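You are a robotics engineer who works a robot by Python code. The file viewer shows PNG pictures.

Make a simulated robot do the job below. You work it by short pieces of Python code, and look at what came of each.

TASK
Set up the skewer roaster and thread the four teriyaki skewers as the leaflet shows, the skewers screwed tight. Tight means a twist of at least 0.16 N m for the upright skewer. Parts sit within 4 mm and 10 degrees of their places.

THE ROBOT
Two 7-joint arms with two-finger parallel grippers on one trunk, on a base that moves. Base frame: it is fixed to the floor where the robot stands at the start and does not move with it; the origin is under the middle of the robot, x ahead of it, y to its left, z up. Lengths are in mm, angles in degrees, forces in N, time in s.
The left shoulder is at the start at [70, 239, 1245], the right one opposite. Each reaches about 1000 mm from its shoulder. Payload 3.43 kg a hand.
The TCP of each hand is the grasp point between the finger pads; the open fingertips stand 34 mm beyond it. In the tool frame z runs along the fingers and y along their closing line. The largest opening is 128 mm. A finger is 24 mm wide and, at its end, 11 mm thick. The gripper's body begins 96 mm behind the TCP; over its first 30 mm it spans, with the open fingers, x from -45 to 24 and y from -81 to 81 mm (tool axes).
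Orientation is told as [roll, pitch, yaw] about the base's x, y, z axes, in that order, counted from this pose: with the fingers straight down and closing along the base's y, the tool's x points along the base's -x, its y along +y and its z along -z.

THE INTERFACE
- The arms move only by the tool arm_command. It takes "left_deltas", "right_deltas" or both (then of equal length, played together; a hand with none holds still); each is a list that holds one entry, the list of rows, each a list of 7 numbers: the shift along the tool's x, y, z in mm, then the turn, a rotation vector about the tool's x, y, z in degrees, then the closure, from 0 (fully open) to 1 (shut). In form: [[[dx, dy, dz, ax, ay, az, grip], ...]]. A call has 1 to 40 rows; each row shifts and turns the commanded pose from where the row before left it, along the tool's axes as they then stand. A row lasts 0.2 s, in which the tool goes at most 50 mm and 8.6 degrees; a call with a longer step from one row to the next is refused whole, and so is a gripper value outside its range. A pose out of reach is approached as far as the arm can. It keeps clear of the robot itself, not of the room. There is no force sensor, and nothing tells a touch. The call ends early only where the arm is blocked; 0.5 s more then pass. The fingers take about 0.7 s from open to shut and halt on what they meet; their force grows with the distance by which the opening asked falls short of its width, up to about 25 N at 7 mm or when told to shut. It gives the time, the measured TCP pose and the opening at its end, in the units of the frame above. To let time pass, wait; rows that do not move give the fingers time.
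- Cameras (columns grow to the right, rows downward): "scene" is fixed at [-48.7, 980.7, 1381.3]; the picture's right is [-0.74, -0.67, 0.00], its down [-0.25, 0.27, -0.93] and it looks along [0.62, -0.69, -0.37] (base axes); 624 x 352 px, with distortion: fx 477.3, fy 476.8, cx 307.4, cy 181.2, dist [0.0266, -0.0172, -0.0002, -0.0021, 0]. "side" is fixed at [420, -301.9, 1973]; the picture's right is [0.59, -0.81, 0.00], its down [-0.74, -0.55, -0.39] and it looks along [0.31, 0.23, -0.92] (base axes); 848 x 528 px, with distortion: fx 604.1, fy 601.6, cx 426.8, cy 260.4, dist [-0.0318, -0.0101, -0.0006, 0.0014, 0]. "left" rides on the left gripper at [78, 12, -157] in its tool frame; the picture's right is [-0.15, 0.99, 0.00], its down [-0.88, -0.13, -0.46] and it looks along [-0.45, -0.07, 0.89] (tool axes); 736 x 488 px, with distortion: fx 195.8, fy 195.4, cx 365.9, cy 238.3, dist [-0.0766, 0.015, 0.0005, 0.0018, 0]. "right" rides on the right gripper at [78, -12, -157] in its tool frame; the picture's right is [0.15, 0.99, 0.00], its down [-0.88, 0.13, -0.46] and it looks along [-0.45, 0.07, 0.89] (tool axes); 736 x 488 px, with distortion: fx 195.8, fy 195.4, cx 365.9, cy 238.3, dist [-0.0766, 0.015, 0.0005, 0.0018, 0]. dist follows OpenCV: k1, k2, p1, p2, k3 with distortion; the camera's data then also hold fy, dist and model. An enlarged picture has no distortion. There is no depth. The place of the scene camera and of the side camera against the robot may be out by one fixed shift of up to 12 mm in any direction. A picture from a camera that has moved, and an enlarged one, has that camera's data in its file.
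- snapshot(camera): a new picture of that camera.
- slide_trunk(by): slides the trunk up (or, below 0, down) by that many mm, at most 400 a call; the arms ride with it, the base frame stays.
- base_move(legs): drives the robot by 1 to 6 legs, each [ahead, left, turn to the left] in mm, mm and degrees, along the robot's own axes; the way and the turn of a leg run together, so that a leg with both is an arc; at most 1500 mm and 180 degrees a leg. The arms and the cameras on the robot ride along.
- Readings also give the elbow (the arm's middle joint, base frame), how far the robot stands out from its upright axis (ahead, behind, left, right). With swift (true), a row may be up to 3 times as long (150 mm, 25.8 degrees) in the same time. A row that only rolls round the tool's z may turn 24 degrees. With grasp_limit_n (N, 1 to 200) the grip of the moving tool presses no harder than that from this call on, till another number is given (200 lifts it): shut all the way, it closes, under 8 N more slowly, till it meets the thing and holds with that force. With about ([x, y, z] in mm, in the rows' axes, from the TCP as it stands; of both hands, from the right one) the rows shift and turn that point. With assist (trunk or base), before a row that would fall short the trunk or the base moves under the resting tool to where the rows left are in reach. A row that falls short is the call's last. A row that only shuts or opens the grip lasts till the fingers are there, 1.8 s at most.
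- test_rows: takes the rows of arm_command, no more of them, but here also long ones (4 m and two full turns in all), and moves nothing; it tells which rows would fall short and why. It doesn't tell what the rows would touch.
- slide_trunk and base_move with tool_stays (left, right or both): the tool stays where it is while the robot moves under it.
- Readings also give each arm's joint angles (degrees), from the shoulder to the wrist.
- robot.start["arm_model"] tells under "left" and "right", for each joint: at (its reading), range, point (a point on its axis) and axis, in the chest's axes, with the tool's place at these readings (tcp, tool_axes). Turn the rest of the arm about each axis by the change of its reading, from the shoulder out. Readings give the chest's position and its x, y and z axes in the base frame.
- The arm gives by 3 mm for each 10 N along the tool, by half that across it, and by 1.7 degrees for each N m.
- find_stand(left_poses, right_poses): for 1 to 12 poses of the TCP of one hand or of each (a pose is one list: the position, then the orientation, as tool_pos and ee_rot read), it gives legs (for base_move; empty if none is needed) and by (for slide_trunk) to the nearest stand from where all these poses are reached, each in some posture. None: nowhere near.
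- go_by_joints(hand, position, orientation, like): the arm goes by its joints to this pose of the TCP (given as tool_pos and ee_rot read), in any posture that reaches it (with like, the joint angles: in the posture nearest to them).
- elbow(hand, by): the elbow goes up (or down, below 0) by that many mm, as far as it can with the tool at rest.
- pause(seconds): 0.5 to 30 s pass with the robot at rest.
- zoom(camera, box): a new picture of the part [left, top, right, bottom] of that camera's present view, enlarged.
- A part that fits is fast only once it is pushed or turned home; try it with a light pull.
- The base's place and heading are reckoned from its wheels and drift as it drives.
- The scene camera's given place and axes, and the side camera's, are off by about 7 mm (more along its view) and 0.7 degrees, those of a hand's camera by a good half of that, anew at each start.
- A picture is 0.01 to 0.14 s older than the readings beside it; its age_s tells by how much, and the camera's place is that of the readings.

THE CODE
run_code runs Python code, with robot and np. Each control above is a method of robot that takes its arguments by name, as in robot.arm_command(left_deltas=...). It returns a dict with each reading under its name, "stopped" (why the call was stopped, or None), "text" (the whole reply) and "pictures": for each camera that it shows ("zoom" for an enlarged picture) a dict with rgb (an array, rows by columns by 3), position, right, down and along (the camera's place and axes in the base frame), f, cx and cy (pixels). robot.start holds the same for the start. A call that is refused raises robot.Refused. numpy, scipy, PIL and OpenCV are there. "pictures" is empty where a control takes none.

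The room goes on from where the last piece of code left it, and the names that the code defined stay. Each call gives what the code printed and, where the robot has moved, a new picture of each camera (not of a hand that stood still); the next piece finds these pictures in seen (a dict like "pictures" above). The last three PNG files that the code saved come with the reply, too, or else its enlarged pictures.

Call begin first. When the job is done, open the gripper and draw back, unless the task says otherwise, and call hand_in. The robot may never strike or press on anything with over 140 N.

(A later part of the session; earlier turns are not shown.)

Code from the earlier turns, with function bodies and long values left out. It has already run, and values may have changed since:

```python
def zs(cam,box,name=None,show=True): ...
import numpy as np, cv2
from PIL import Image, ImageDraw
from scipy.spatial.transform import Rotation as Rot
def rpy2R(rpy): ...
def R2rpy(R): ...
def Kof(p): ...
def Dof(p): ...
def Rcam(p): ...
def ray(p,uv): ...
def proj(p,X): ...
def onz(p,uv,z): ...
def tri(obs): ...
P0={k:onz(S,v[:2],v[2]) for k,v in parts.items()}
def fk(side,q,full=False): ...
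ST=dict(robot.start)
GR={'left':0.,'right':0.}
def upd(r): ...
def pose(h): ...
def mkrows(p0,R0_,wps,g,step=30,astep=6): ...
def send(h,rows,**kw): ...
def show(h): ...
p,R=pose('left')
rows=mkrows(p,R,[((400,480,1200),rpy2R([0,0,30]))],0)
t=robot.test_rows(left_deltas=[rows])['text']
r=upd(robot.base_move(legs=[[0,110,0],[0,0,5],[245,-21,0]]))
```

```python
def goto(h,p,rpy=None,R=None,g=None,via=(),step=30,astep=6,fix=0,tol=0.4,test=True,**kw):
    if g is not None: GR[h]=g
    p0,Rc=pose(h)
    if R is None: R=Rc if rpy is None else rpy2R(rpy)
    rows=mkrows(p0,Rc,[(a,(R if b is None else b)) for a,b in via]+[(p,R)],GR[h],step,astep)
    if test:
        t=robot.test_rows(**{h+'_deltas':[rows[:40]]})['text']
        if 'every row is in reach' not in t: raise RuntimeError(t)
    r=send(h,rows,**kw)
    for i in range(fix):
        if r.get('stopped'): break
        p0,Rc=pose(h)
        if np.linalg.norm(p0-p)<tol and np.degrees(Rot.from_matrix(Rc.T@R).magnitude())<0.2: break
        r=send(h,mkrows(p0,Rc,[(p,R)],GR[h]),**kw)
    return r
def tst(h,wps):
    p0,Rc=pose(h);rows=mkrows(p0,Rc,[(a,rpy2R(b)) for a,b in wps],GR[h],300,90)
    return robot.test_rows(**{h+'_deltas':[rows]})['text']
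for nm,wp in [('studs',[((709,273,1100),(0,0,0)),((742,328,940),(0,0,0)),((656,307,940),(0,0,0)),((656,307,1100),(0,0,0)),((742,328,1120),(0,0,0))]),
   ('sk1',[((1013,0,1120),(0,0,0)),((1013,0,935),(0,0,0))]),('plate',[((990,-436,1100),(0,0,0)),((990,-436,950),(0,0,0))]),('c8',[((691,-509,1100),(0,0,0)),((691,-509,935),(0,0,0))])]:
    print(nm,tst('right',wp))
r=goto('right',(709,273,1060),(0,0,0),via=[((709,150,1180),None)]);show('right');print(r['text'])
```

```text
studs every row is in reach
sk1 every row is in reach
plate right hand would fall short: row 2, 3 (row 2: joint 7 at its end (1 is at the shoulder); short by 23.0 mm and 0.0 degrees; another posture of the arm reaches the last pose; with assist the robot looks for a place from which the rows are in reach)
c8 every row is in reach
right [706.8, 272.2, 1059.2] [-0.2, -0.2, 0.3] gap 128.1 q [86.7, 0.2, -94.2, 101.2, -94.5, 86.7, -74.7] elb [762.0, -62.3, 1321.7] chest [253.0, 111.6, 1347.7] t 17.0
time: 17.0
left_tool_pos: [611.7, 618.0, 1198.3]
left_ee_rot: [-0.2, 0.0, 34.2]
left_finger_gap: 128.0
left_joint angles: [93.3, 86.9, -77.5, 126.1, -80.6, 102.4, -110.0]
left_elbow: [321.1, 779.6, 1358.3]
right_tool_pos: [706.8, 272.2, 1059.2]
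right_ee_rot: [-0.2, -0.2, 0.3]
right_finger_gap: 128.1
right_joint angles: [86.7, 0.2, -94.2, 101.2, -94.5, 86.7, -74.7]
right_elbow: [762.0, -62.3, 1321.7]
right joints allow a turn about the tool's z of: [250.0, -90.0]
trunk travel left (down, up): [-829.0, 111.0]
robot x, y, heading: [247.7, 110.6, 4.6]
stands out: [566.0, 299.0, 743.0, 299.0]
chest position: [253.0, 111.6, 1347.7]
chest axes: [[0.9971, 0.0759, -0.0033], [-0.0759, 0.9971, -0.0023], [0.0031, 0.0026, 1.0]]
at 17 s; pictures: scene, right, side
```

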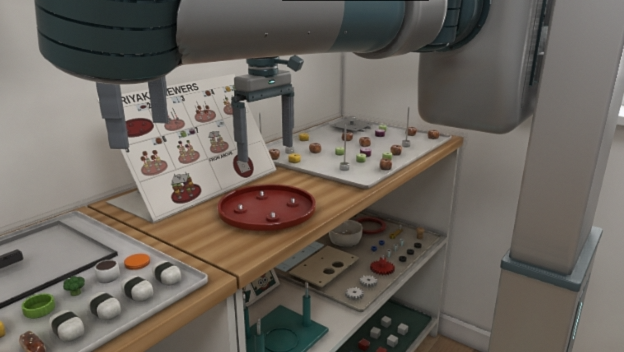

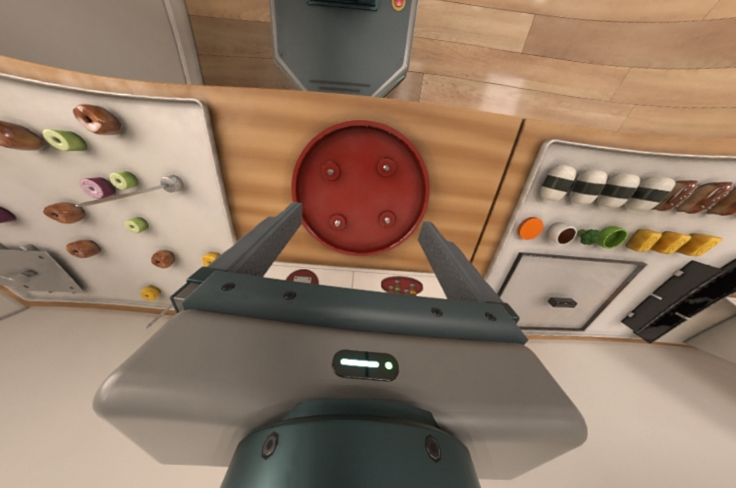

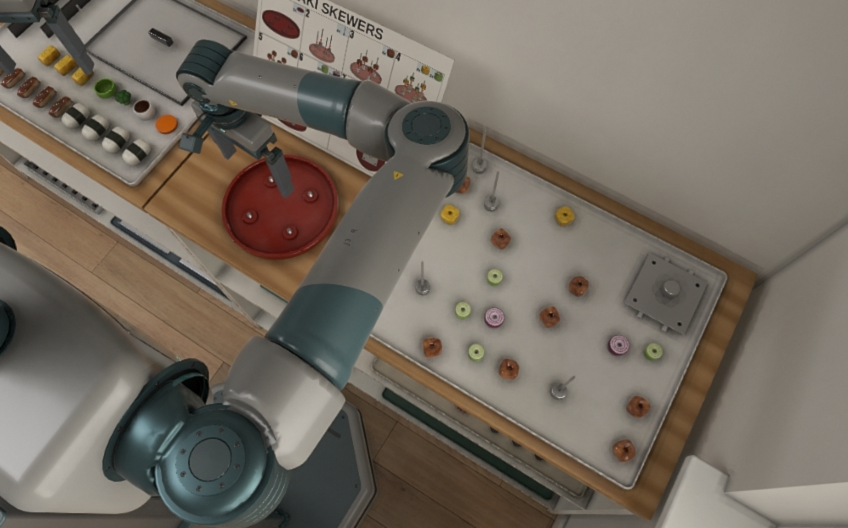

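```python
p=zs('right',[300,155,422,236],'a.png');print({a:b for a,b in p.items() if a!='rgb'})
pt,Rt=pose('right')
print(Rt.T@(p['position']-pt),Rt.T@Rcam(p))
zs('scene',[200,50,340,180],'b.png')
zs('side',[215,150,355,262],'c.png');
```

```text
{'position': array([ 628.2,  261.6, 1216.3]), 'right': array([-0.15,  0.99, -0.  ]), 'down': array([0.88, 0.14, 0.46]), 'along': array([ 0.46,  0.07, -0.89]), 'f': 1144.2, 'cx': 398.6, 'cy': 500.1, 'age_s': 0.037}
[  78.11  -10.74 -157.34] [[ 0.15 -0.88 -0.45]
 [ 0.99  0.13  0.07]
 [ 0.   -0.46  0.89]]
at 17 s; pictures: a.png, b.png, c.png
```

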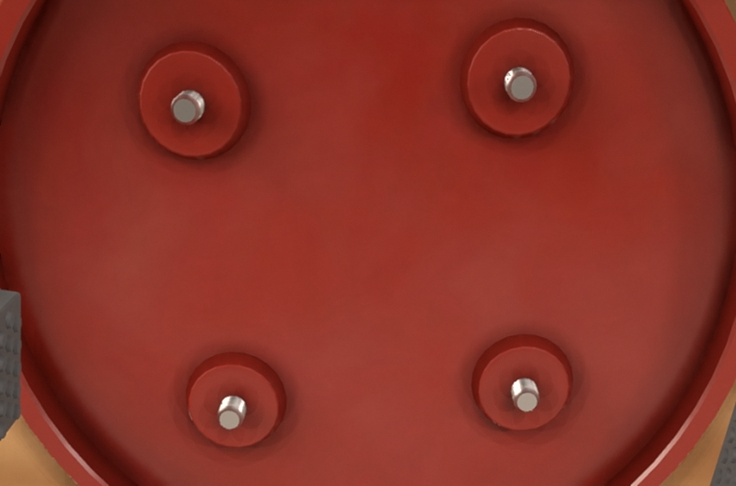

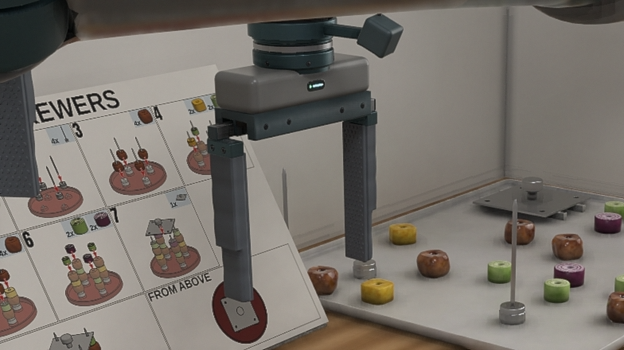

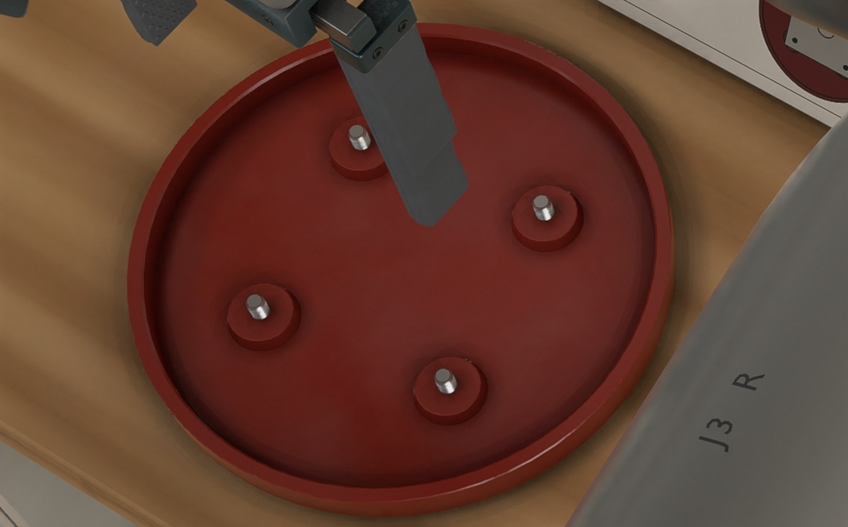

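```python
CAM0={k:{a:b for a,b in v.items() if a!='rgb'} for k,v in robot.start['pictures'].items()}
WH={'scene':(624,352),'side':(848,528),'left':(736,488),'right':(736,488)}
def camnow(cam):
    if cam in('scene','side'): return CAM0[cam]
    c=dict(CAM0[cam]);p0=np.array(robot.start[cam+'_tool_pos']);R0_=rpy2R(robot.start[cam+'_ee_rot']);p,R=pose(cam);D=R@R0_.T
    c['position']=p+D@(CAM0[cam]['position']-p0)
    for k in('right','down','along'): c[k]=D@CAM0[cam][k]
    return c
def zoomat(cam,X,mag=6,name=None,margin=None):
    uv=np.atleast_2d(proj(camnow(cam),X));W,H=WH[cam]
    c=(uv.min(0)+uv.max(0))/2
    if margin is not None:
        e=uv.max(0)-uv.min(0)+2*margin;mag=min(mag,W/e[0],H/e[1])
    w,h=W/mag,H/mag
    l=min(max(c[0]-w/2,0),W-w);t=min(max(c[1]-h/2,0),H-h)
    p=zs(cam,[int(round(l)),int(round(t)),int(round(l+w)),int(round(t+h))],name)
    p['cam']=cam
    if cam in('left','right'): p['tp'],p['tR']=pose(cam);p['q']=list(ST[cam+'_joint angles'])
    return p
studs0=np.array([[742,325,916],[762,239,916],[675,217,916],[655,304,916.]])
V=[]
for pos,rpy in [((709,273,1060),(0,0,0)),((709,273,1000),(0,0,60)),((709,273,1000),(0,0,0)),((709,273,1000),(0,0,-60)),((709,273,1000),(0,0,-120)),((709,273,1000),(0,0,-180)),((709,273,1000),(0,0,-235)),((709,273,1130),(0,0,-180)),((709,273,1130),(0,0,-90)),((709,273,1130),(0,0,0))]:
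    r=goto('right',pos,rpy,astep=8);show('right')
    p=zoomat('right',studs0,margin=14);V.append(p)
    print(p['tR'].T@(p['position']-p['tp']),p['f'])
def mont(ims,name,cols=3,scale=0.6):
    ims=[cv2.resize(np.ascontiguousarray(i),None,fx=scale,fy=scale,interpolation=cv2.INTER_AREA if scale<1 else cv2.INTER_CUBIC) for i in ims]
    h=max(i.shape[0] for i in ims);w=max(i.shape[1] for i in ims);rows=(len(ims)+cols-1)//cols
    o=np.zeros((rows*h,cols*w,3),np.uint8)
    for k,i in enumerate(ims): o[k//cols*h:k//cols*h+i.shape[0],k%cols*w:k%cols*w+i.shape[1]]=i
    Image.fromarray(o).save(name)
mont([v['rgb'] for v in V],'a.png',4,0.5)
```

```text
right [710.5, 273.2, 1062.2] [0.1, 0.2, -0.3] gap 128.1 q [86.7, 0.5, -93.8, 100.8, -94.1, 86.5, -74.8] elb [761.9, -66.0, 1321.7] chest [253.1, 111.6, 1347.7] t 17.8
[  79.09  -11.44 -156.25] 1037.6
right [707.4, 273.0, 1000.4] [0.2, -0.1, 60.0] gap 128.1 q [83.6, -0.2, -100.1, 99.2, -98.1, 80.8, -135.1] elb [756.1, -61.5, 1294.4] chest [253.0, 111.7, 1347.7] t 19.9
[  76.06  -10.04 -155.97] 750.9
right [708.4, 273.3, 1000.0] [-0.1, -0.1, -0.1] gap 128.1 q [81.1, 0.1, -97.4, 99.3, -100.3, 84.3, -75.4] elb [758.4, -61.4, 1276.3] chest [252.9, 111.6, 1347.7] t 22.0
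[  79.21  -12.71 -155.82] 924.9
right [709.2, 272.8, 999.0] [-0.1, 0.2, -60.0] gap 128.1 q [77.8, 0.7, -93.7, 99.0, -102.8, 88.0, -16.8] elb [754.8, -63.5, 1253.4] chest [253.0, 111.7, 1347.7] t 24.4
[  78.3   -12.54 -156.61] 793.8
right [709.6, 272.2, 1000.5] [0.1, 0.1, -119.8] gap 128.1 q [74.0, 0.7, -89.3, 99.0, -106.1, 92.9, 42.0] elb [745.7, -64.6, 1230.5] chest [252.9, 111.5, 1347.7] t 26.6
[  78.01  -12.09 -157.69] 758.8
right [709.6, 272.3, 1000.0] [0.2, 0.0, 180.0] gap 128.1 q [69.0, 0.3, -83.8, 98.8, -110.2, 98.8, 100.2] elb [736.9, -65.0, 1196.1] chest [252.9, 111.7, 1347.7] t 28.8
[  77.7   -12.55 -158.34] 925.8
right [707.9, 272.8, 999.7] [0.3, -0.1, 124.8] gap 128.1 q [66.4, -0.2, -81.0, 98.7, -112.5, 101.7, 154.1] elb [728.8, -59.5, 1179.1] chest [252.9, 111.6, 1348.0] t 30.7
[  77.04  -13.52 -157.21] 772.6
right [706.9, 273.6, 1130.3] [-0.1, 0.4, -179.9] gap 128.1 q [84.8, -0.1, -81.3, 101.9, -93.9, 99.4, 105.5] elb [765.2, -57.7, 1313.0] chest [252.6, 112.1, 1347.0] t 32.6
[  77.21  -11.84 -156.34] 1136.4
right [709.4, 273.9, 1129.1] [0.0, -0.3, -90.1] gap 128.1 q [86.6, -0.1, -83.1, 101.0, -92.2, 97.6, 15.1] elb [761.1, -59.8, 1324.3] chest [252.7, 112.1, 1347.0] t 35.6
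[  76.86  -11.54 -156.5 ] 1122.6
right [711.3, 272.6, 1130.3] [0.0, 0.2, 0.3] gap 128.1 q [87.6, 0.6, -84.1, 101.4, -91.3, 95.9, -75.3] elb [761.6, -63.4, 1332.7] chest [252.7, 112.0, 1347.0] t 38.5
[  79.91  -11.98 -157.72] 1121.4
at 39 s; pictures: scene, right, side, a.png
```

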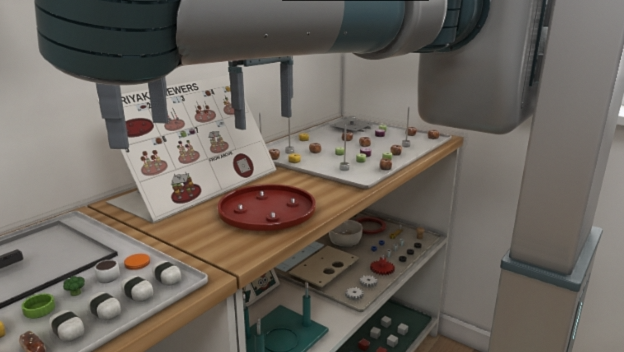

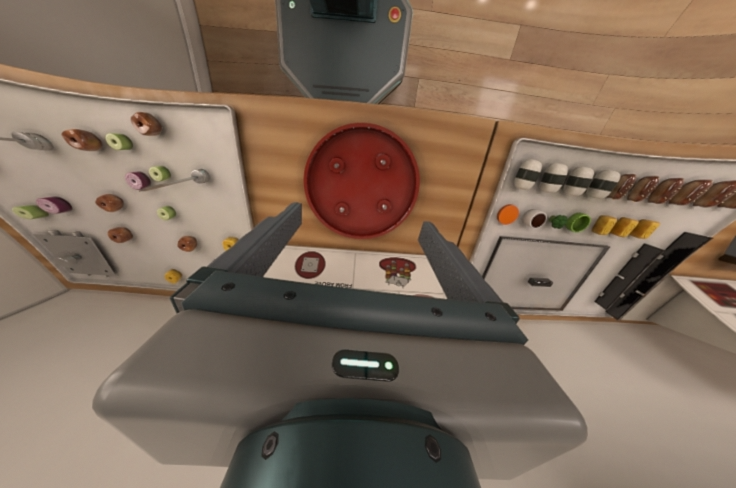

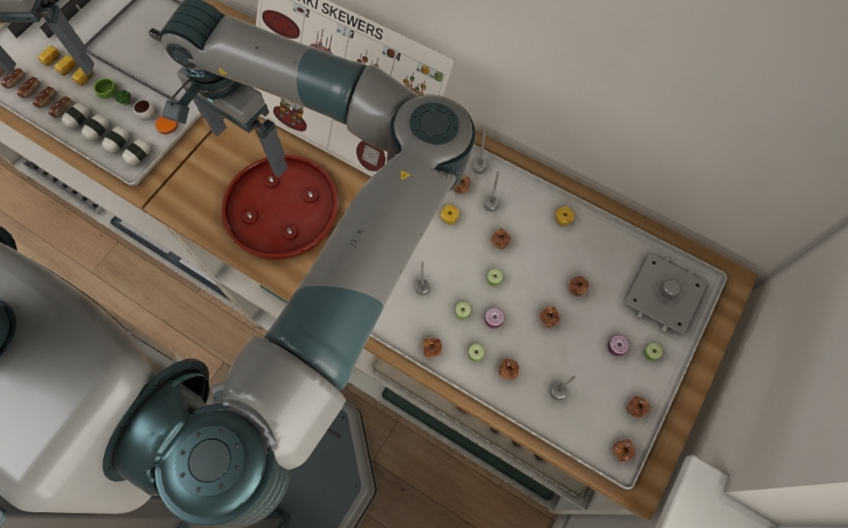

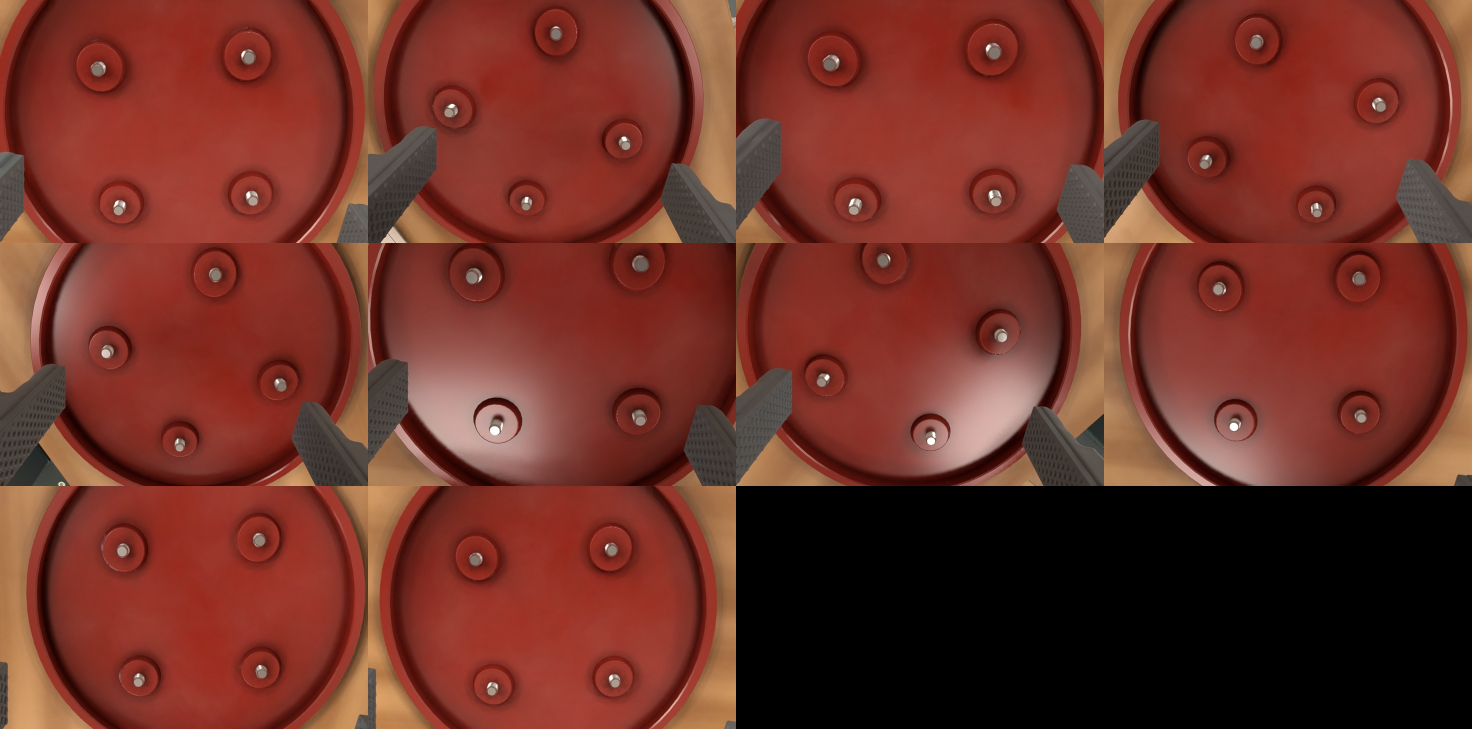

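```python
from scipy.ndimage import map_coordinates, gaussian_filter
from scipy.optimize import least_squares, minimize
TH=np.linspace(0,2*np.pi,64,endpoint=False)
def circ(c,r,th=TH): return np.array(c,float)+r*np.c_[np.cos(th),np.sin(th),0*th]
def samp(im,uv):
    return np.stack([map_coordinates(im[...,k],[uv[...,1],uv[...,0]],order=1,mode='nearest') for k in range(im.shape[2])],-1)
def fit_disc(p,c,r,srch=30,uni=1.0,d=1.2,sig=0.7):
    im=gaussian_filter(p['rgb'].astype(np.float32),(sig,sig,0))
    uc=proj(p,c);e=proj(p,circ(c,r))-uc;n=e/np.linalg.norm(e,axis=1,keepdims=True)
    inner=np.concatenate([e[::4]*0.7,e[::8]*0.35])
    def sc(o,s=1.):
        o=np.atleast_2d(o)[:,None,:]
        a=samp(im,uc+o+s*e-d*n);b=samp(im,uc+o+s*e+d*n)
        g=np.sqrt(np.linalg.norm(a-b,axis=-1)+1).mean(1)
        if uni:
            I=samp(im,uc+o+inner);g=g-uni*np.sqrt(np.linalg.norm(I.std(1),axis=-1)+1)
        return g
    gx=np.arange(-srch,srch+.1,1.);G=np.stack(np.meshgrid(gx,gx),-1).reshape(-1,2)
    s=sc(G);o=G[s.argmax()]
    res=minimize(lambda x:-sc(x[:2],x[2])[0],[*o,1.],method='Nelder-Mead',options=dict(initial_simplex=np.array([[*o,1],[o[0]+.7,o[1],1],[o[0],o[1]+.7,1],[*o,1.05]]),xatol=.02,fatol=1e-4))
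    return uc+res.x[:2],res.x[2]*r,-res.fun,uc+res.x[:2]+res.x[2]*e
def crop(p,uv,half=30,k=3,pts=None):
    M=np.array([[k,0,-(uv[0]-half)*k],[0,k,-(uv[1]-half)*k]],float)
    im=cv2.warpAffine(np.ascontiguousarray(p['rgb']),M,(int(2*half*k),int(2*half*k)),flags=cv2.INTER_CUBIC)
    if pts is not None:
        for q in np.atleast_2d(pts):
            x,y=M@np.r_[q,1];cv2.circle(im,(int(round(x)),int(round(y))),1,(0,255,0),-1)
    return im
ims=[]
for v in V:
    v['obs']={}
    for i,s in enumerate(studs0):
        uv,r_,sc_,pts=fit_disc(v,s,2.8,srch=60)
        v['obs'][i]=uv;ims.append(crop(v,uv,22,3,pts[::4]));print(i,uv-proj(v,s),round(r_,2),round(sc_,1),end=' | ')
    print()
mont(ims,'a.png',8,1)
```

```text
0 [-31.51   7.72] 2.8 8.3 | 1 [-20.08   3.82] 2.8 8.4 | 2 [-10.3   22.08] 2.91 5.3 | 3 [-28.92  27.44] 2.79 5.9 | 
0 [-30.67 -14.38] 2.88 6.9 | 1 [-24.65  -7.98] 2.81 8.3 | 2 [-37.79  10.55] 2.98 6.0 | 3 [-43.75  -2.96] 2.77 7.8 | 
0 [-40.11   0.17] 2.76 8.8 | 1 [-23.54  -4.56] 2.77 9.0 | 2 [-11.58  19.52] 2.68 5.0 | 3 [-38.68  26.23] 2.69 5.6 | 
0 [-13.38  11.86] 2.72 7.3 | 1 [-6.77 -3.6 ] 2.75 7.6 | 2 [13.24 -2.47] 2.76 6.6 | 3 [ 9.93 18.19] 2.69 5.5 | 
0 [11.56 -0.37] 2.72 5.6 | 1 [-0.99 -9.9 ] 3.55 5.8 | 2 [  7.88 -20.96] 2.85 8.0 | 3 [ 19.49 -14.55] 2.83 9.9 | 
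0 [  5.43 -36.42] 2.85 6.4 | 1 [ -5.29 -31.82] 2.82 4.1 | 2 [-13.72 -40.36] 2.89 7.9 | 3 [ -2.95 -43.17] 2.9 12.0 | 
0 [-20.34 -36.72] 2.88 7.4 | 1 [-24.01 -33.24] 3.29 6.1 | 2 [-39.38 -28.98] 2.83 6.7 | 3 [-30.44 -35.55] 2.9 12.8 | 
0 [  2.75 -27.3 ] 2.87 8.0 | 1 [ -2.38 -23.97] 2.83 4.9 | 2 [-10.16 -30.21] 2.91 8.6 | 3 [ -3.25 -32.45] 2.92 13.3 | 
0 [ 2.36 16.65] 2.95 6.1 | 1 [-0.83  4.93] 2.86 5.7 | 2 [10.83 -3.69] 2.9 8.2 | 3 [16.57  8.68] 2.84 8.4 | 
0 [-26.56   9.12] 2.8 8.1 | 1 [-18.98   6.43] 2.82 8.0 | 2 [-11.4   20.24] 2.78 5.3 | 3 [-24.06  23.2 ] 2.79 6.6 |
at 39 s; pictures: a.png
```

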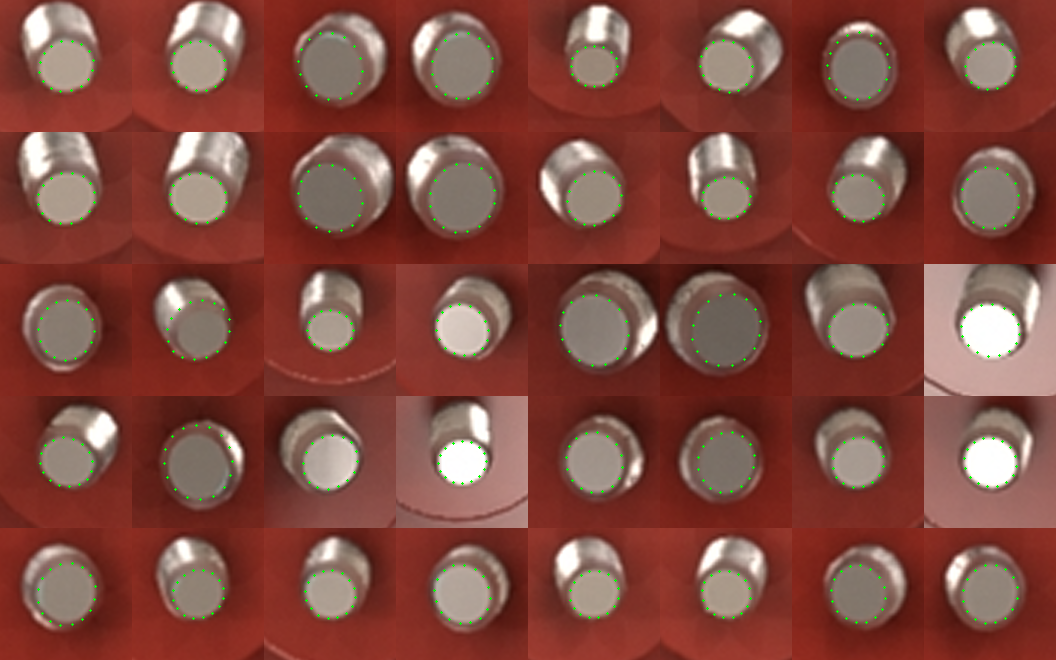

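```python
def orth(M):
    u,s,vt=np.linalg.svd(M);return u@vt
# nominal mount
def nommount(h):
    Rs=[];
    return None
mt={}
mt['right']=(np.array([78,-12,-157.]),orth(np.mean([v['tR'].T@Rcam(v) for v in V],0)))
print(np.mean([v['tR'].T@(v['position']-v['tp']) for v in V],0));print(np.round(mt['right'][1],4).tolist())
NOM={'right':mt['right']}
def rv(x): return Rot.from_rotvec(np.radians(x)).as_matrix()
def pin(p,pos,Rc,X):
    c=(np.atleast_2d(X)-pos)@Rc
    return np.c_[p['f']*c[:,0]/c[:,2]+p['cx'],p['f']*c[:,1]/c[:,2]+p['cy']]
def toolfromcam(v):
    R=orth(Rcam(v))@NOM[v['cam']][1].T;return v['position']-R@NOM[v['cam']][0],R
def resid(x,ret=False):
    mp=NOM['right'][0]+x[:3];mR=NOM['right'][1]@rv(x[3:6]);X=x[6:18].reshape(4,3);out=[x[:3]/4,x[3:6]/0.5];px=[]
    for k,v in enumerate(V):
        d=x[18+6*k:24+6*k];p=v['tp']+d[:3];R=rv(d[3:])@v['tR']
        p2,R2=toolfromcam(v)
        out+=[d[:3]/0.8,d[3:]/0.15,(p-p2)/0.8,np.degrees(Rot.from_matrix(R@R2.T).as_rotvec())/0.15]
        e=pin(v,p+R@mp,R@mR,X)-np.array([v['obs'][i] for i in range(4)]);px.append(e);out.append(e.ravel()/0.4)
    return np.array(px) if ret else np.concatenate(out)
x0=np.r_[np.zeros(6),studs0.ravel(),np.zeros(6*len(V))]
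sol=least_squares(resid,x0,loss='soft_l1',f_scale=2);x=sol.x
cov=np.linalg.inv(sol.jac.T@sol.jac);print('mount',x[:6],np.sqrt(np.diag(cov))[:6]);X=x[6:18].reshape(4,3);print(X,np.sqrt(np.diag(cov))[6:9])
print([np.linalg.norm(X[i]-X[(i+1)%4]) for i in range(4)]);print('px',resid(x,True).std())
for k,v in enumerate(V):
    d=x[18+6*k:24+6*k];p=v['tp']+d[:3];R=rv(d[3:])@v['tR'];p2,R2=toolfromcam(v)
    print(p,R2rpy(R),'| read',-d,'| cam',p2-p,np.degrees(Rot.from_matrix(R2@R.T).as_rotvec()))
```

```text
[  77.94  -12.02 -156.84]
[[0.1468, -0.8805, -0.4508], [0.9892, 0.1306, 0.0669], [0.0, -0.4557, 0.8901]]
mount [ 2.64  3.   -0.07 -0.12  0.2   0.03] [0.65 0.91 3.99 0.11 0.25 0.44]
[[750.64 322.37 898.54]
 [770.12 234.59 898.08]
 [682.29 215.19 898.39]
 [662.96 302.99 898.6 ]] [0.51 0.47 4.17]
[np.float64(89.91363884777283), np.float64(89.94639620102836), np.float64(89.9093697076379), np.float64(89.80058082435589)]
px 0.224910951480877
[ 710.    273.42 1061.41] [ 0.13  0.2  -0.3 ] | read [ 0.5  -0.22  0.79 -0.03 -0.    0.  ] | cam [-0.44  0.64  0.13] [ 0.07 -0.05  0.02]
[706.75 274.19 999.48] [ 0.21 -0.12 59.93] | read [ 0.65 -1.19  0.92 -0.02  0.01  0.07] | cam [ 0.03  1.54 -0.05] [ 0.01 -0.01  0.02]
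[707.79 272.97 999.94] [-0.1  -0.15 -0.06] | read [ 0.61  0.33  0.06 -0.    0.05 -0.04] | cam [-0.31 -0.51 -0.99] [-0.02 -0.04 -0.11]
[709.34 272.7  999.31] [ -0.08   0.18 -59.9 ] | read [-0.14  0.1  -0.31  0.    0.03 -0.1 ] | cam [-0.56  0.33 -0.74] [0.05 0.01 0.05]
[ 709.62  272.43 1001.09] [   0.15    0.13 -119.83] | read [-0.02 -0.23 -0.59 -0.    0.06  0.03] | cam [-0.38 -0.05  0.09] [ 0.02  0.1  -0.1 ]
[ 709.36  272.65 1000.35] [  0.15  -0.03 179.98] | read [ 0.24 -0.35 -0.35 -0.05 -0.03  0.02] | cam [-0.05  0.35  0.98] [-0.   -0.04 -0.  ]
[708.18 273.96 999.43] [  0.25  -0.03 124.89] | read [-0.28 -1.16  0.27  0.03  0.08 -0.09] | cam [0.96 0.22 0.18] [-0.05 -0.13 -0.05]
[ 706.65  273.69 1129.64] [  -0.15    0.43 -179.89] | read [ 0.25 -0.09  0.66 -0.05  0.03 -0.02] | cam [-0.37 -0.19 -0.08] [ 0.   -0.02  0.06]
[ 709.92  273.56 1129.83] [  0.03  -0.33 -90.1 ] | read [-0.52  0.34 -0.73  0.03  0.03 -0.  ] | cam [-0.06 -1.03 -1.11] [-0.05  0.02 -0.03]
[ 710.3   272.26 1130.27] [0.01 0.22 0.17] | read [ 1.    0.34  0.03 -0.01 -0.02  0.13] | cam [-0.92  0.75  0.79] [ 0.13 -0.02  0.15]
at 39 s; pictures: none, as the robot has not moved
```

```python
d=x[18+6*9:24+6*9];CMD={'right':(V[9]['tp']+d[:3],rv(d[3:])@V[9]['tR']),'left':pose('left')}
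def apply_rows(p,R,rows):
    for r in rows:
        p=p+R@np.array(r[:3]);R=R@rv(r[3:6])
    return p,R
def send(h,rows,**kw):
    r=None
    for i in range(0,len(rows),40):
        r=upd(robot.arm_command(**{h+'_deltas':[rows[i:i+40]]},**kw))
        CMD[h]=apply_rows(*CMD[h],rows[i:i+40])
        if r.get('stopped'):
            print(r['text']);CMD[h]=pose(h);raise RuntimeError('stopped')
    return r
def goto(h,p,rpy=None,R=None,g=None,via=(),step=30,astep=6,test=True,hold=0,**kw):
    if g is not None: GR[h]=g
    p0,Rc=CMD[h]
    if R is None: R=Rc if rpy is None else rpy2R(rpy)
    rows=mkrows(p0,Rc,[(a,(R if b is None else b)) for a,b in via]+[(p,R)],GR[h],step,astep)+[[0,0,0,0,0,0,GR[h]]]*hold
    if test:
        t=robot.test_rows(**{h+'_deltas':[rows[:40]]})['text']
        if 'every row is in reach' not in t: raise RuntimeError(t)
    return send(h,rows,**kw)
def err(h):
    p,R=pose(h);return np.r_[p-CMD[h][0],np.degrees(Rot.from_matrix(R@CMD[h][1].T).as_rotvec())]
studs=X.copy();MT={'right':(NOM['right'][0]+x[:3],NOM['right'][1]@rv(x[3:6]))}
ctr=studs.mean(0)
def calcam(v,tp=None,tR=None):
    h=v['cam'];w=dict(v)
    if tp is None:
        p2,R2=toolfromcam(v);tp=(v['tp']+p2)/2;tR=orth(v['tR']+R2)
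    w['position']=tp+tR@MT[h][0];Rc=tR@MT[h][1];w['right'],w['down'],w['along']=Rc.T
    return w
for rpy,dist in [((0,25,0),110),((0,-22,0),110),((-25,0,0),110),((22,0,0),110),((22,0,-90),110),((-25,0,-90),110),((0,25,-90),110),((0,0,-90),90),((0,0,0),90),((0,0,0),150),((0,0,0),90)]:
    R=rpy2R(rpy);pos=ctr-R[:,2]*dist
    try: goto('right',pos,R=R,astep=7)
    except RuntimeError as e: print(rpy,e);continue
    print(rpy,err('right'),ST['right_joint angles'])
    v=zoomat('right',studs,margin=14);v['cmd']=CMD['right'];V.append(v)
    w=calcam(v);v['obs']={i:fit_disc(w,s,2.8,srch=20)[0] for i,s in enumerate(studs)}
mont([v['rgb'] for v in V[10:]],'a.png',4,0.5)
x0=np.r_[x[:18],np.zeros(6*len(V))]
sol=least_squares(resid,x0,loss='soft_l1',f_scale=2);x=sol.x
cov=np.linalg.inv(sol.jac.T@sol.jac);print('mount',x[:6],np.sqrt(np.diag(cov))[:6]);X=x[6:18].reshape(4,3);print(X,np.sqrt(np.diag(cov))[6:9])
print([np.linalg.norm(X[i]-X[(i+1)%4]) for i in range(4)]);print('px',resid(x,True).std(),np.abs(resid(x,True)).max())
for k,v in list(enumerate(V))[10:]:
    d=x[18+6*k:24+6*k];p=v['tp']+d[:3];R=rv(d[3:])@v['tR']
    print('true-cmd',p-v['cmd'][0],np.degrees(Rot.from_matrix(R@v['cmd'][1].T).as_rotvec()),'read-true',-d)
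```

```text
(0, 25, 0) [ 0.71  0.72  0.01  0.36 -0.1   0.03] [73.8, -1.2, -85.7, 70.4, -82.7, 94.6, -104.0]
(0, -22, 0) [ 0.9   0.02 -1.99  0.37 -0.3   0.15] [80.1, -4.7, -103.0, 113.9, -122.8, 95.7, -54.9]
(-25, 0, 0) [ 0.39  2.43  0.81  0.1  -0.1   0.1 ] [81.0, -20.1, -101.7, 69.0, -93.2, 103.7, -85.3]
(22, 0, 0) [-0.31  1.02  1.61  0.3  -0.1   0.2 ] [72.8, 18.5, -91.0, 114.2, -111.8, 68.8, -79.4]
(22, 0, -90) [0.4  0.32 0.91 0.3  0.   0.  ] [72.8, -3.4, -96.4, 113.6, -127.2, 103.3, 29.5]
(-25, 0, -90) [ 1.91  0.02 -0.69  0.2   0.2   0.2 ] [72.0, -1.4, -82.7, 70.0, -85.2, 97.0, -14.0]
(0, 25, -90) [ 1.99  0.4   0.61 -0.1  -0.09 -0.04] [64.7, 20.3, -82.0, 115.5, -115.1, 73.9, 6.3]
(0, 0, -90) [ 0.89 -0.08  1.3   0.1  -0.2   0.1 ] [72.6, 1.4, -89.0, 98.2, -107.6, 92.8, 10.4]
(0, 0, 0) [ 1.39 -0.58  1.5   0.2  -0.   -0.  ] [79.1, 1.1, -96.4, 98.0, -102.0, 84.9, -77.6]
(0, 0, 0) [ 1.29 -2.48  5.6   0.3  -0.1   0.  ] [84.0, 1.5, -92.2, 100.6, -96.7, 88.5, -76.3]
(0, 0, 0) [ 1.79  0.32  0.4   0.2  -0.1   0.  ] [79.2, 1.0, -96.6, 97.8, -102.0, 84.7, -77.6]
mount [ 2.58  2.86 -3.39 -0.08  0.31 -0.33] [0.45 0.46 1.11 0.07 0.11 0.18]
[[750.48 322.81 901.2 ]
 [770.54 235.01 901.02]
 [682.74 215.02 901.16]
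 [662.75 302.8  901.25]] [0.27 0.27 0.6 ]
[np.float64(90.06007350462598), np.float64(90.04878877035353), np.float64(90.02791151128206), np.float64(89.98959974704765)]
px 0.1900335078572787 0.96437399142701
true-cmd [ 0.8   0.85 -0.79] [ 0.33 -0.08  0.07] read-true [-0.09 -0.14  0.8   0.03 -0.02 -0.04]
true-cmd [ 0.41  1.33 -1.64] [ 0.42 -0.31  0.09] read-true [ 0.49 -1.31 -0.35 -0.05  0.01  0.06]
true-cmd [0.49 2.74 0.64] [ 0.13 -0.09  0.13] read-true [-0.09 -0.31  0.17 -0.02 -0.01 -0.03]
true-cmd [0.71 1.55 0.94] [ 0.23 -0.12  0.16] read-true [-1.01 -0.53  0.67  0.07  0.02  0.04]
true-cmd [0.82 0.85 1.28] [ 0.28 -0.03  0.02] read-true [-0.41 -0.53 -0.38  0.02  0.03 -0.02]
true-cmd [ 1.06  0.57 -0.46] [0.25 0.21 0.11] read-true [ 0.85 -0.56 -0.23 -0.05 -0.01  0.09]
true-cmd [2.02 0.4  0.62] [-0.08 -0.1  -0.01] read-true [-0.02  0.   -0.01 -0.02  0.01 -0.03]
true-cmd [ 0.81 -0.04  0.96] [ 0.07 -0.23  0.14] read-true [ 0.08 -0.05  0.34  0.03  0.03 -0.04]
true-cmd [ 1.26 -0.36  0.79] [ 0.14 -0.01 -0.05] read-true [ 0.13 -0.23  0.71  0.06  0.01  0.05]
true-cmd [ 0.52 -1.22  4.35] [ 0.27 -0.07 -0.05] read-true [ 0.77 -1.27  1.25  0.03 -0.03  0.05]
true-cmd [1.88 1.21 0.52] [ 0.14 -0.1  -0.03] read-true [-0.09 -0.9  -0.12  0.06  0.    0.03]
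at 61 s; pictures: scene, right, side, a.png
```

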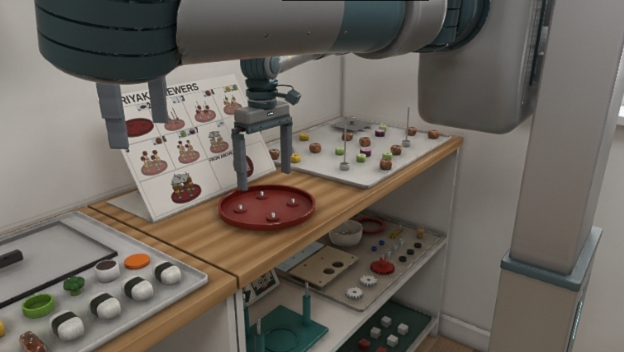

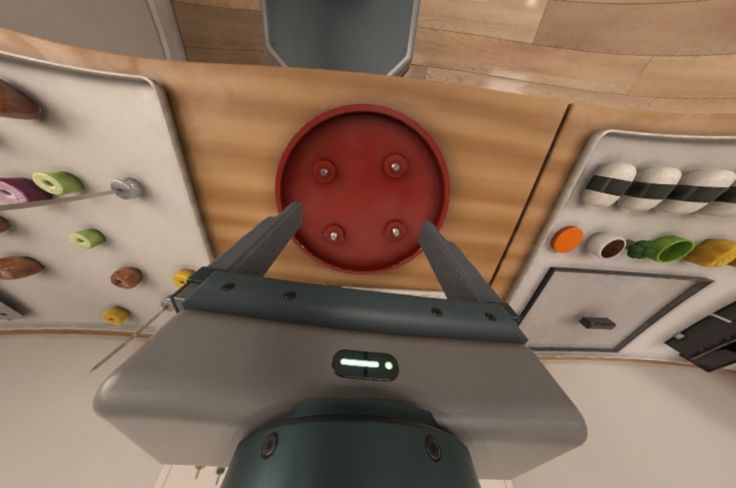

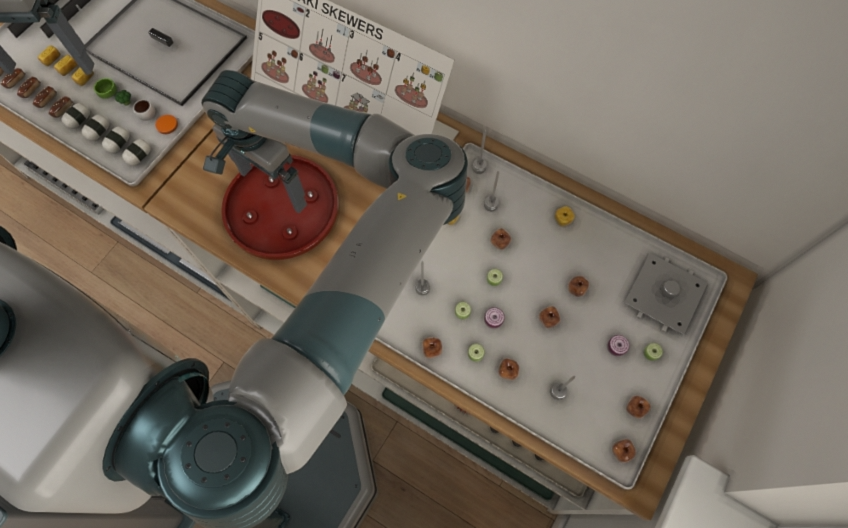

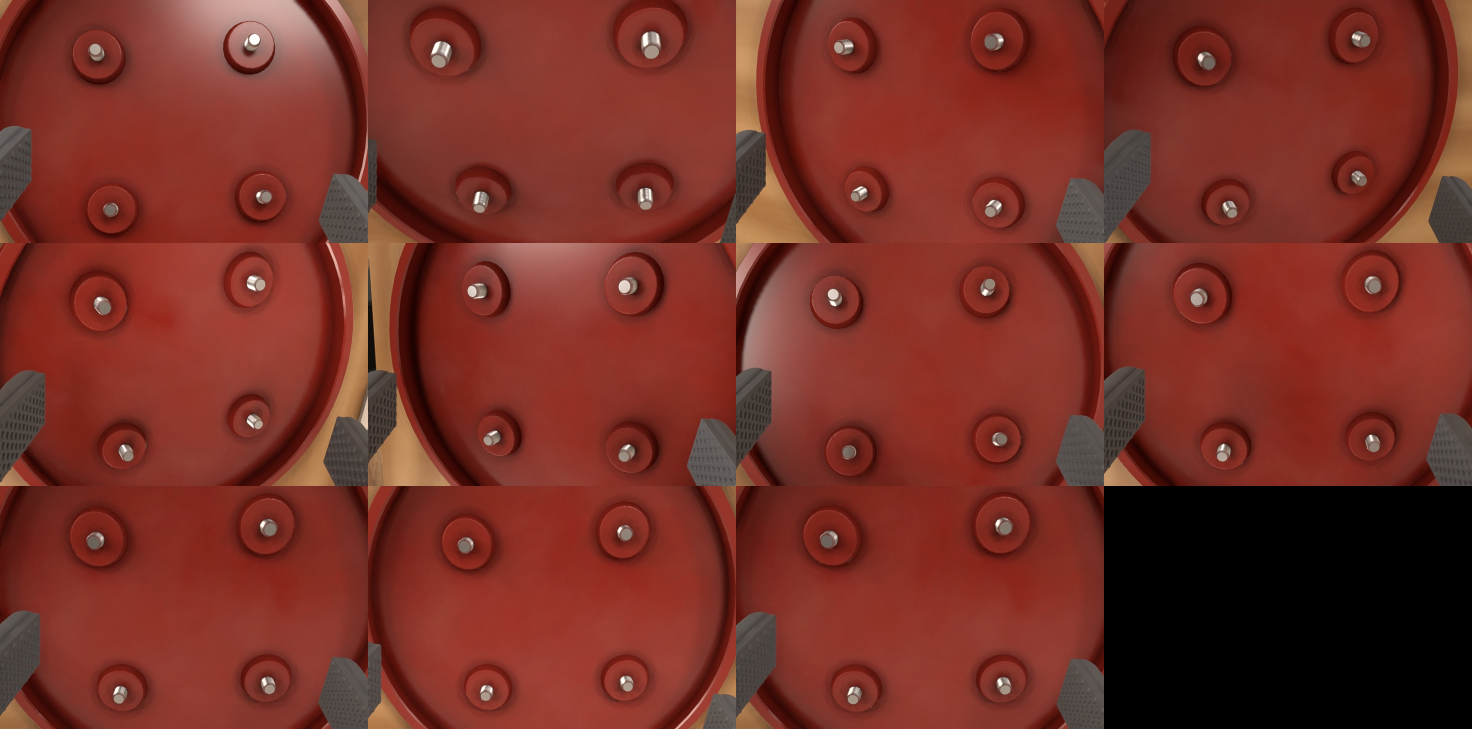

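```python
studs=X.copy();MT={'right':(NOM['right'][0]+x[:3],NOM['right'][1]@rv(x[3:6]))};ctr=studs.mean(0)
CMD['right']=(CMD['right'][0]+np.array([1.2,.5,.4]),rv([.2,-.09,.04])@CMD['right'][1])
def pnp(v,Xs,uvs,rs=0.08):
    h=v['cam'];p2,R2=toolfromcam(v);tp=(v['tp']+p2)/2;tR=orth(v['tR']+R2)
    def f(d):
        p=tp+d[:3];R=rv(d[3:])@tR
        return np.r_[d[:3]/0.6,d[3:]/rs,((pin(v,p+R@MT[h][0],R@MT[h][1],Xs)-uvs)/0.35).ravel()]
    s=least_squares(f,np.zeros(6),loss='soft_l1',f_scale=2)
    return tp+s.x[:3],rv(s.x[3:])@tR,np.abs(s.fun[6:]).max()*0.35
def truepose():
    v=zoomat('right',studs,margin=14);w=calcam(v);uv=np.array([fit_disc(w,s,2.8,srch=12)[0] for s in studs])
    p,R,e=pnp(v,studs,uv)
    return np.r_[p-CMD['right'][0],np.degrees(Rot.from_matrix(R@CMD['right'][1].T).as_rotvec()),e]
for dz,step in [(150,30),(90,30),(150,10),(90,10),(110,5),(90,5)]:
    goto('right',ctr+[0,0,dz],(0,0,0),step=step);print(dz,step,truepose(),ST['time'])
    send('right',[[0]*6+[GR['right']]]*4);print('   held',truepose(),ST['time'])
for dxy in [(2,0),(2,2),(0,2),(0,0),(0.7,0),(0.7,0.7)]:
    goto('right',ctr+[*dxy,90]);print(dxy,truepose(),ST['time'])
GR['right']=0.75;send('right',[[0]*6+[0.75]]);show('right')
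zs('right',[300,170,422,251],'a.png')
zoomat('scene',pose('right')[0]+[0,0,45],3,'b.png');
```

```text
150 30 [-1.67 -0.19  1.61  0.26 -0.08 -0.06  0.16] 62.4
   held [-1.58  0.09  1.36  0.24 -0.08 -0.03  0.38] 63.2
90 30 [-1.67  0.75 -0.17  0.19 -0.12 -0.04  0.26] 64.2
   held [-1.45  0.58 -0.25  0.25 -0.13 -0.04  0.3 ] 65.1
150 10 [-0.24  0.66 -0.14  0.25 -0.1  -0.07  0.6 ] 66.9
   held [-0.95  0.74  0.93  0.22 -0.09 -0.11  0.9 ] 67.8
90 10 [-0.61  0.3   1.12  0.14 -0.1  -0.05  0.26] 69.5
   held [-0.6   0.31  1.1   0.2  -0.1  -0.05  0.23] 70.4
110 5 [-0.56 -0.13  0.85  0.22 -0.08 -0.05  0.13] 71.8
   held [-1.16 -0.06  0.39  0.26 -0.12 -0.08  0.54] 72.7
90 5 [ 0.02  0.64  0.47  0.21 -0.07 -0.03  0.25] 73.9
   held [ 0.16  0.64 -0.02  0.25 -0.11 -0.02  0.46] 74.8
(2, 0) [ 0.67  0.4   0.16  0.24 -0.13 -0.03  0.15] 75.8
(2, 2) [ 0.3  -0.18  0.26  0.23 -0.15 -0.04  0.2 ] 76.7
(0, 2) [-0.26  0.41  0.24  0.24 -0.16 -0.05  0.28] 77.3
(0, 0) [-0.98  0.95  1.23  0.23 -0.12 -0.1   0.54] 77.9
(0.7, 0) [-0.55  0.53  0.51  0.2  -0.12 -0.03  0.23] 78.4
(0.7, 0.7) [-0.5   0.75  0.31  0.24 -0.16 -0.03  0.15] 79.0
right [716.2, 270.8, 991.5] [0.1, 0.0, 0.0] gap 31.9 q [79.6, 0.9, -96.6, 97.9, -101.5, 84.7, -77.4] elb [754.3, -68.0, 1267.5] chest [254.0, 111.6, 1347.1] t 80.0
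at 80 s; pictures: scene, right, side, a.png, b.png
```

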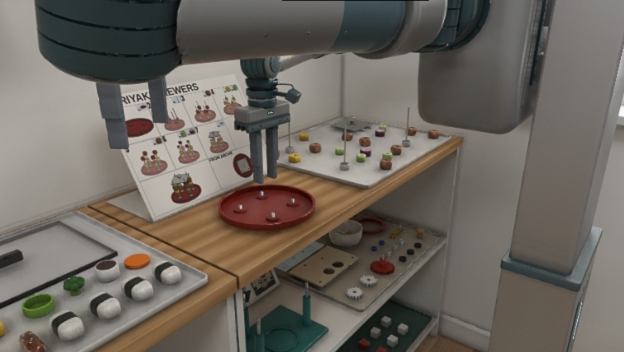

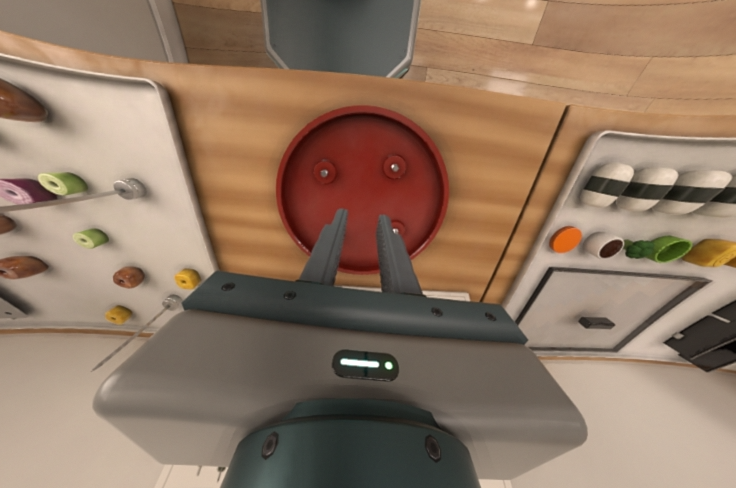

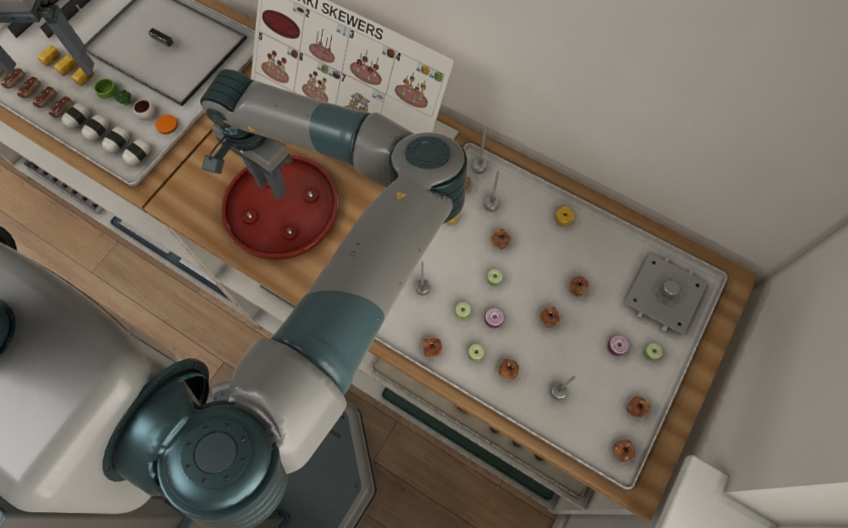

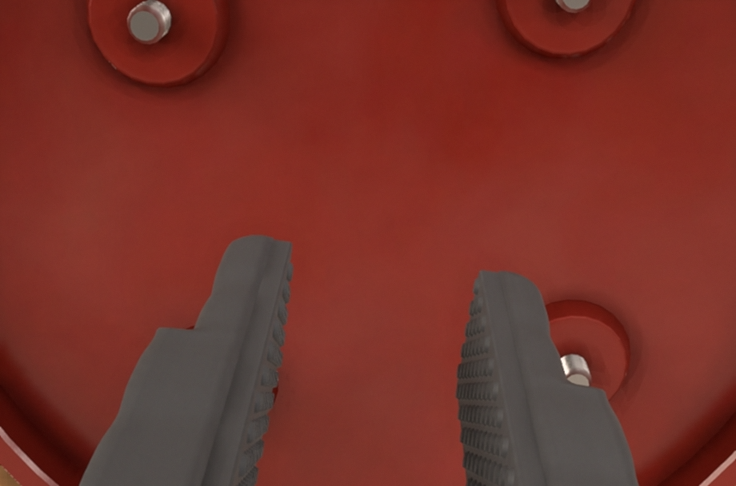

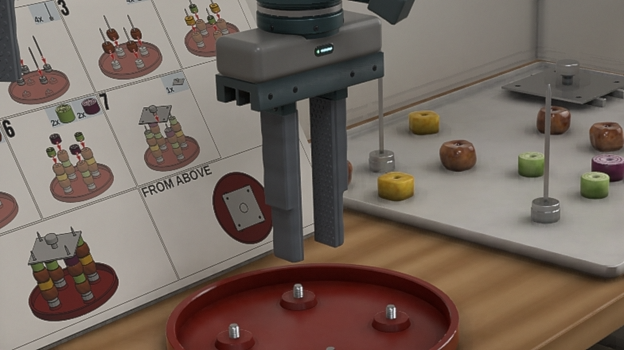

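```python
goto('right',(716,200,1090),(0,0,0),via=[((716,270,1090),None)])
goto('right',(760,-100,1090),(0,0,0),step=25);show('right')
P1={k:v+np.array([6,-3,-16]) for k,v in P0.items()}
SV={}
def survey(names,tag):
    ims=[]
    for k in names:
        v=zoomat('right',P1[k]+([0,0,50] if k.startswith('sk') else 0));SV.setdefault(k,{})[tag]=v
        im=v['rgb'].copy();uv=proj(calcam(v),P1[k]);cv2.drawMarker(im,tuple(int(a) for a in uv),(0,0,255),0,12,1);cv2.putText(im,k,(10,30),0,1,(0,0,0),2);ims.append(im)
    return ims
mont(survey(['sk3','l2','c5','o1','p1','sk2'],'A'),'a.png',3,0.7)
```

```text
right [758.4, -99.0, 1088.5] [0.2, 0.0, 0.0] gap 31.9 q [86.7, 52.5, -89.4, 125.0, -93.0, 89.3, -103.0] elb [648.4, -425.2, 1331.5] chest [252.7, 110.9, 1347.8] t 85.3
at 85 s; pictures: scene, right, side, a.png
```

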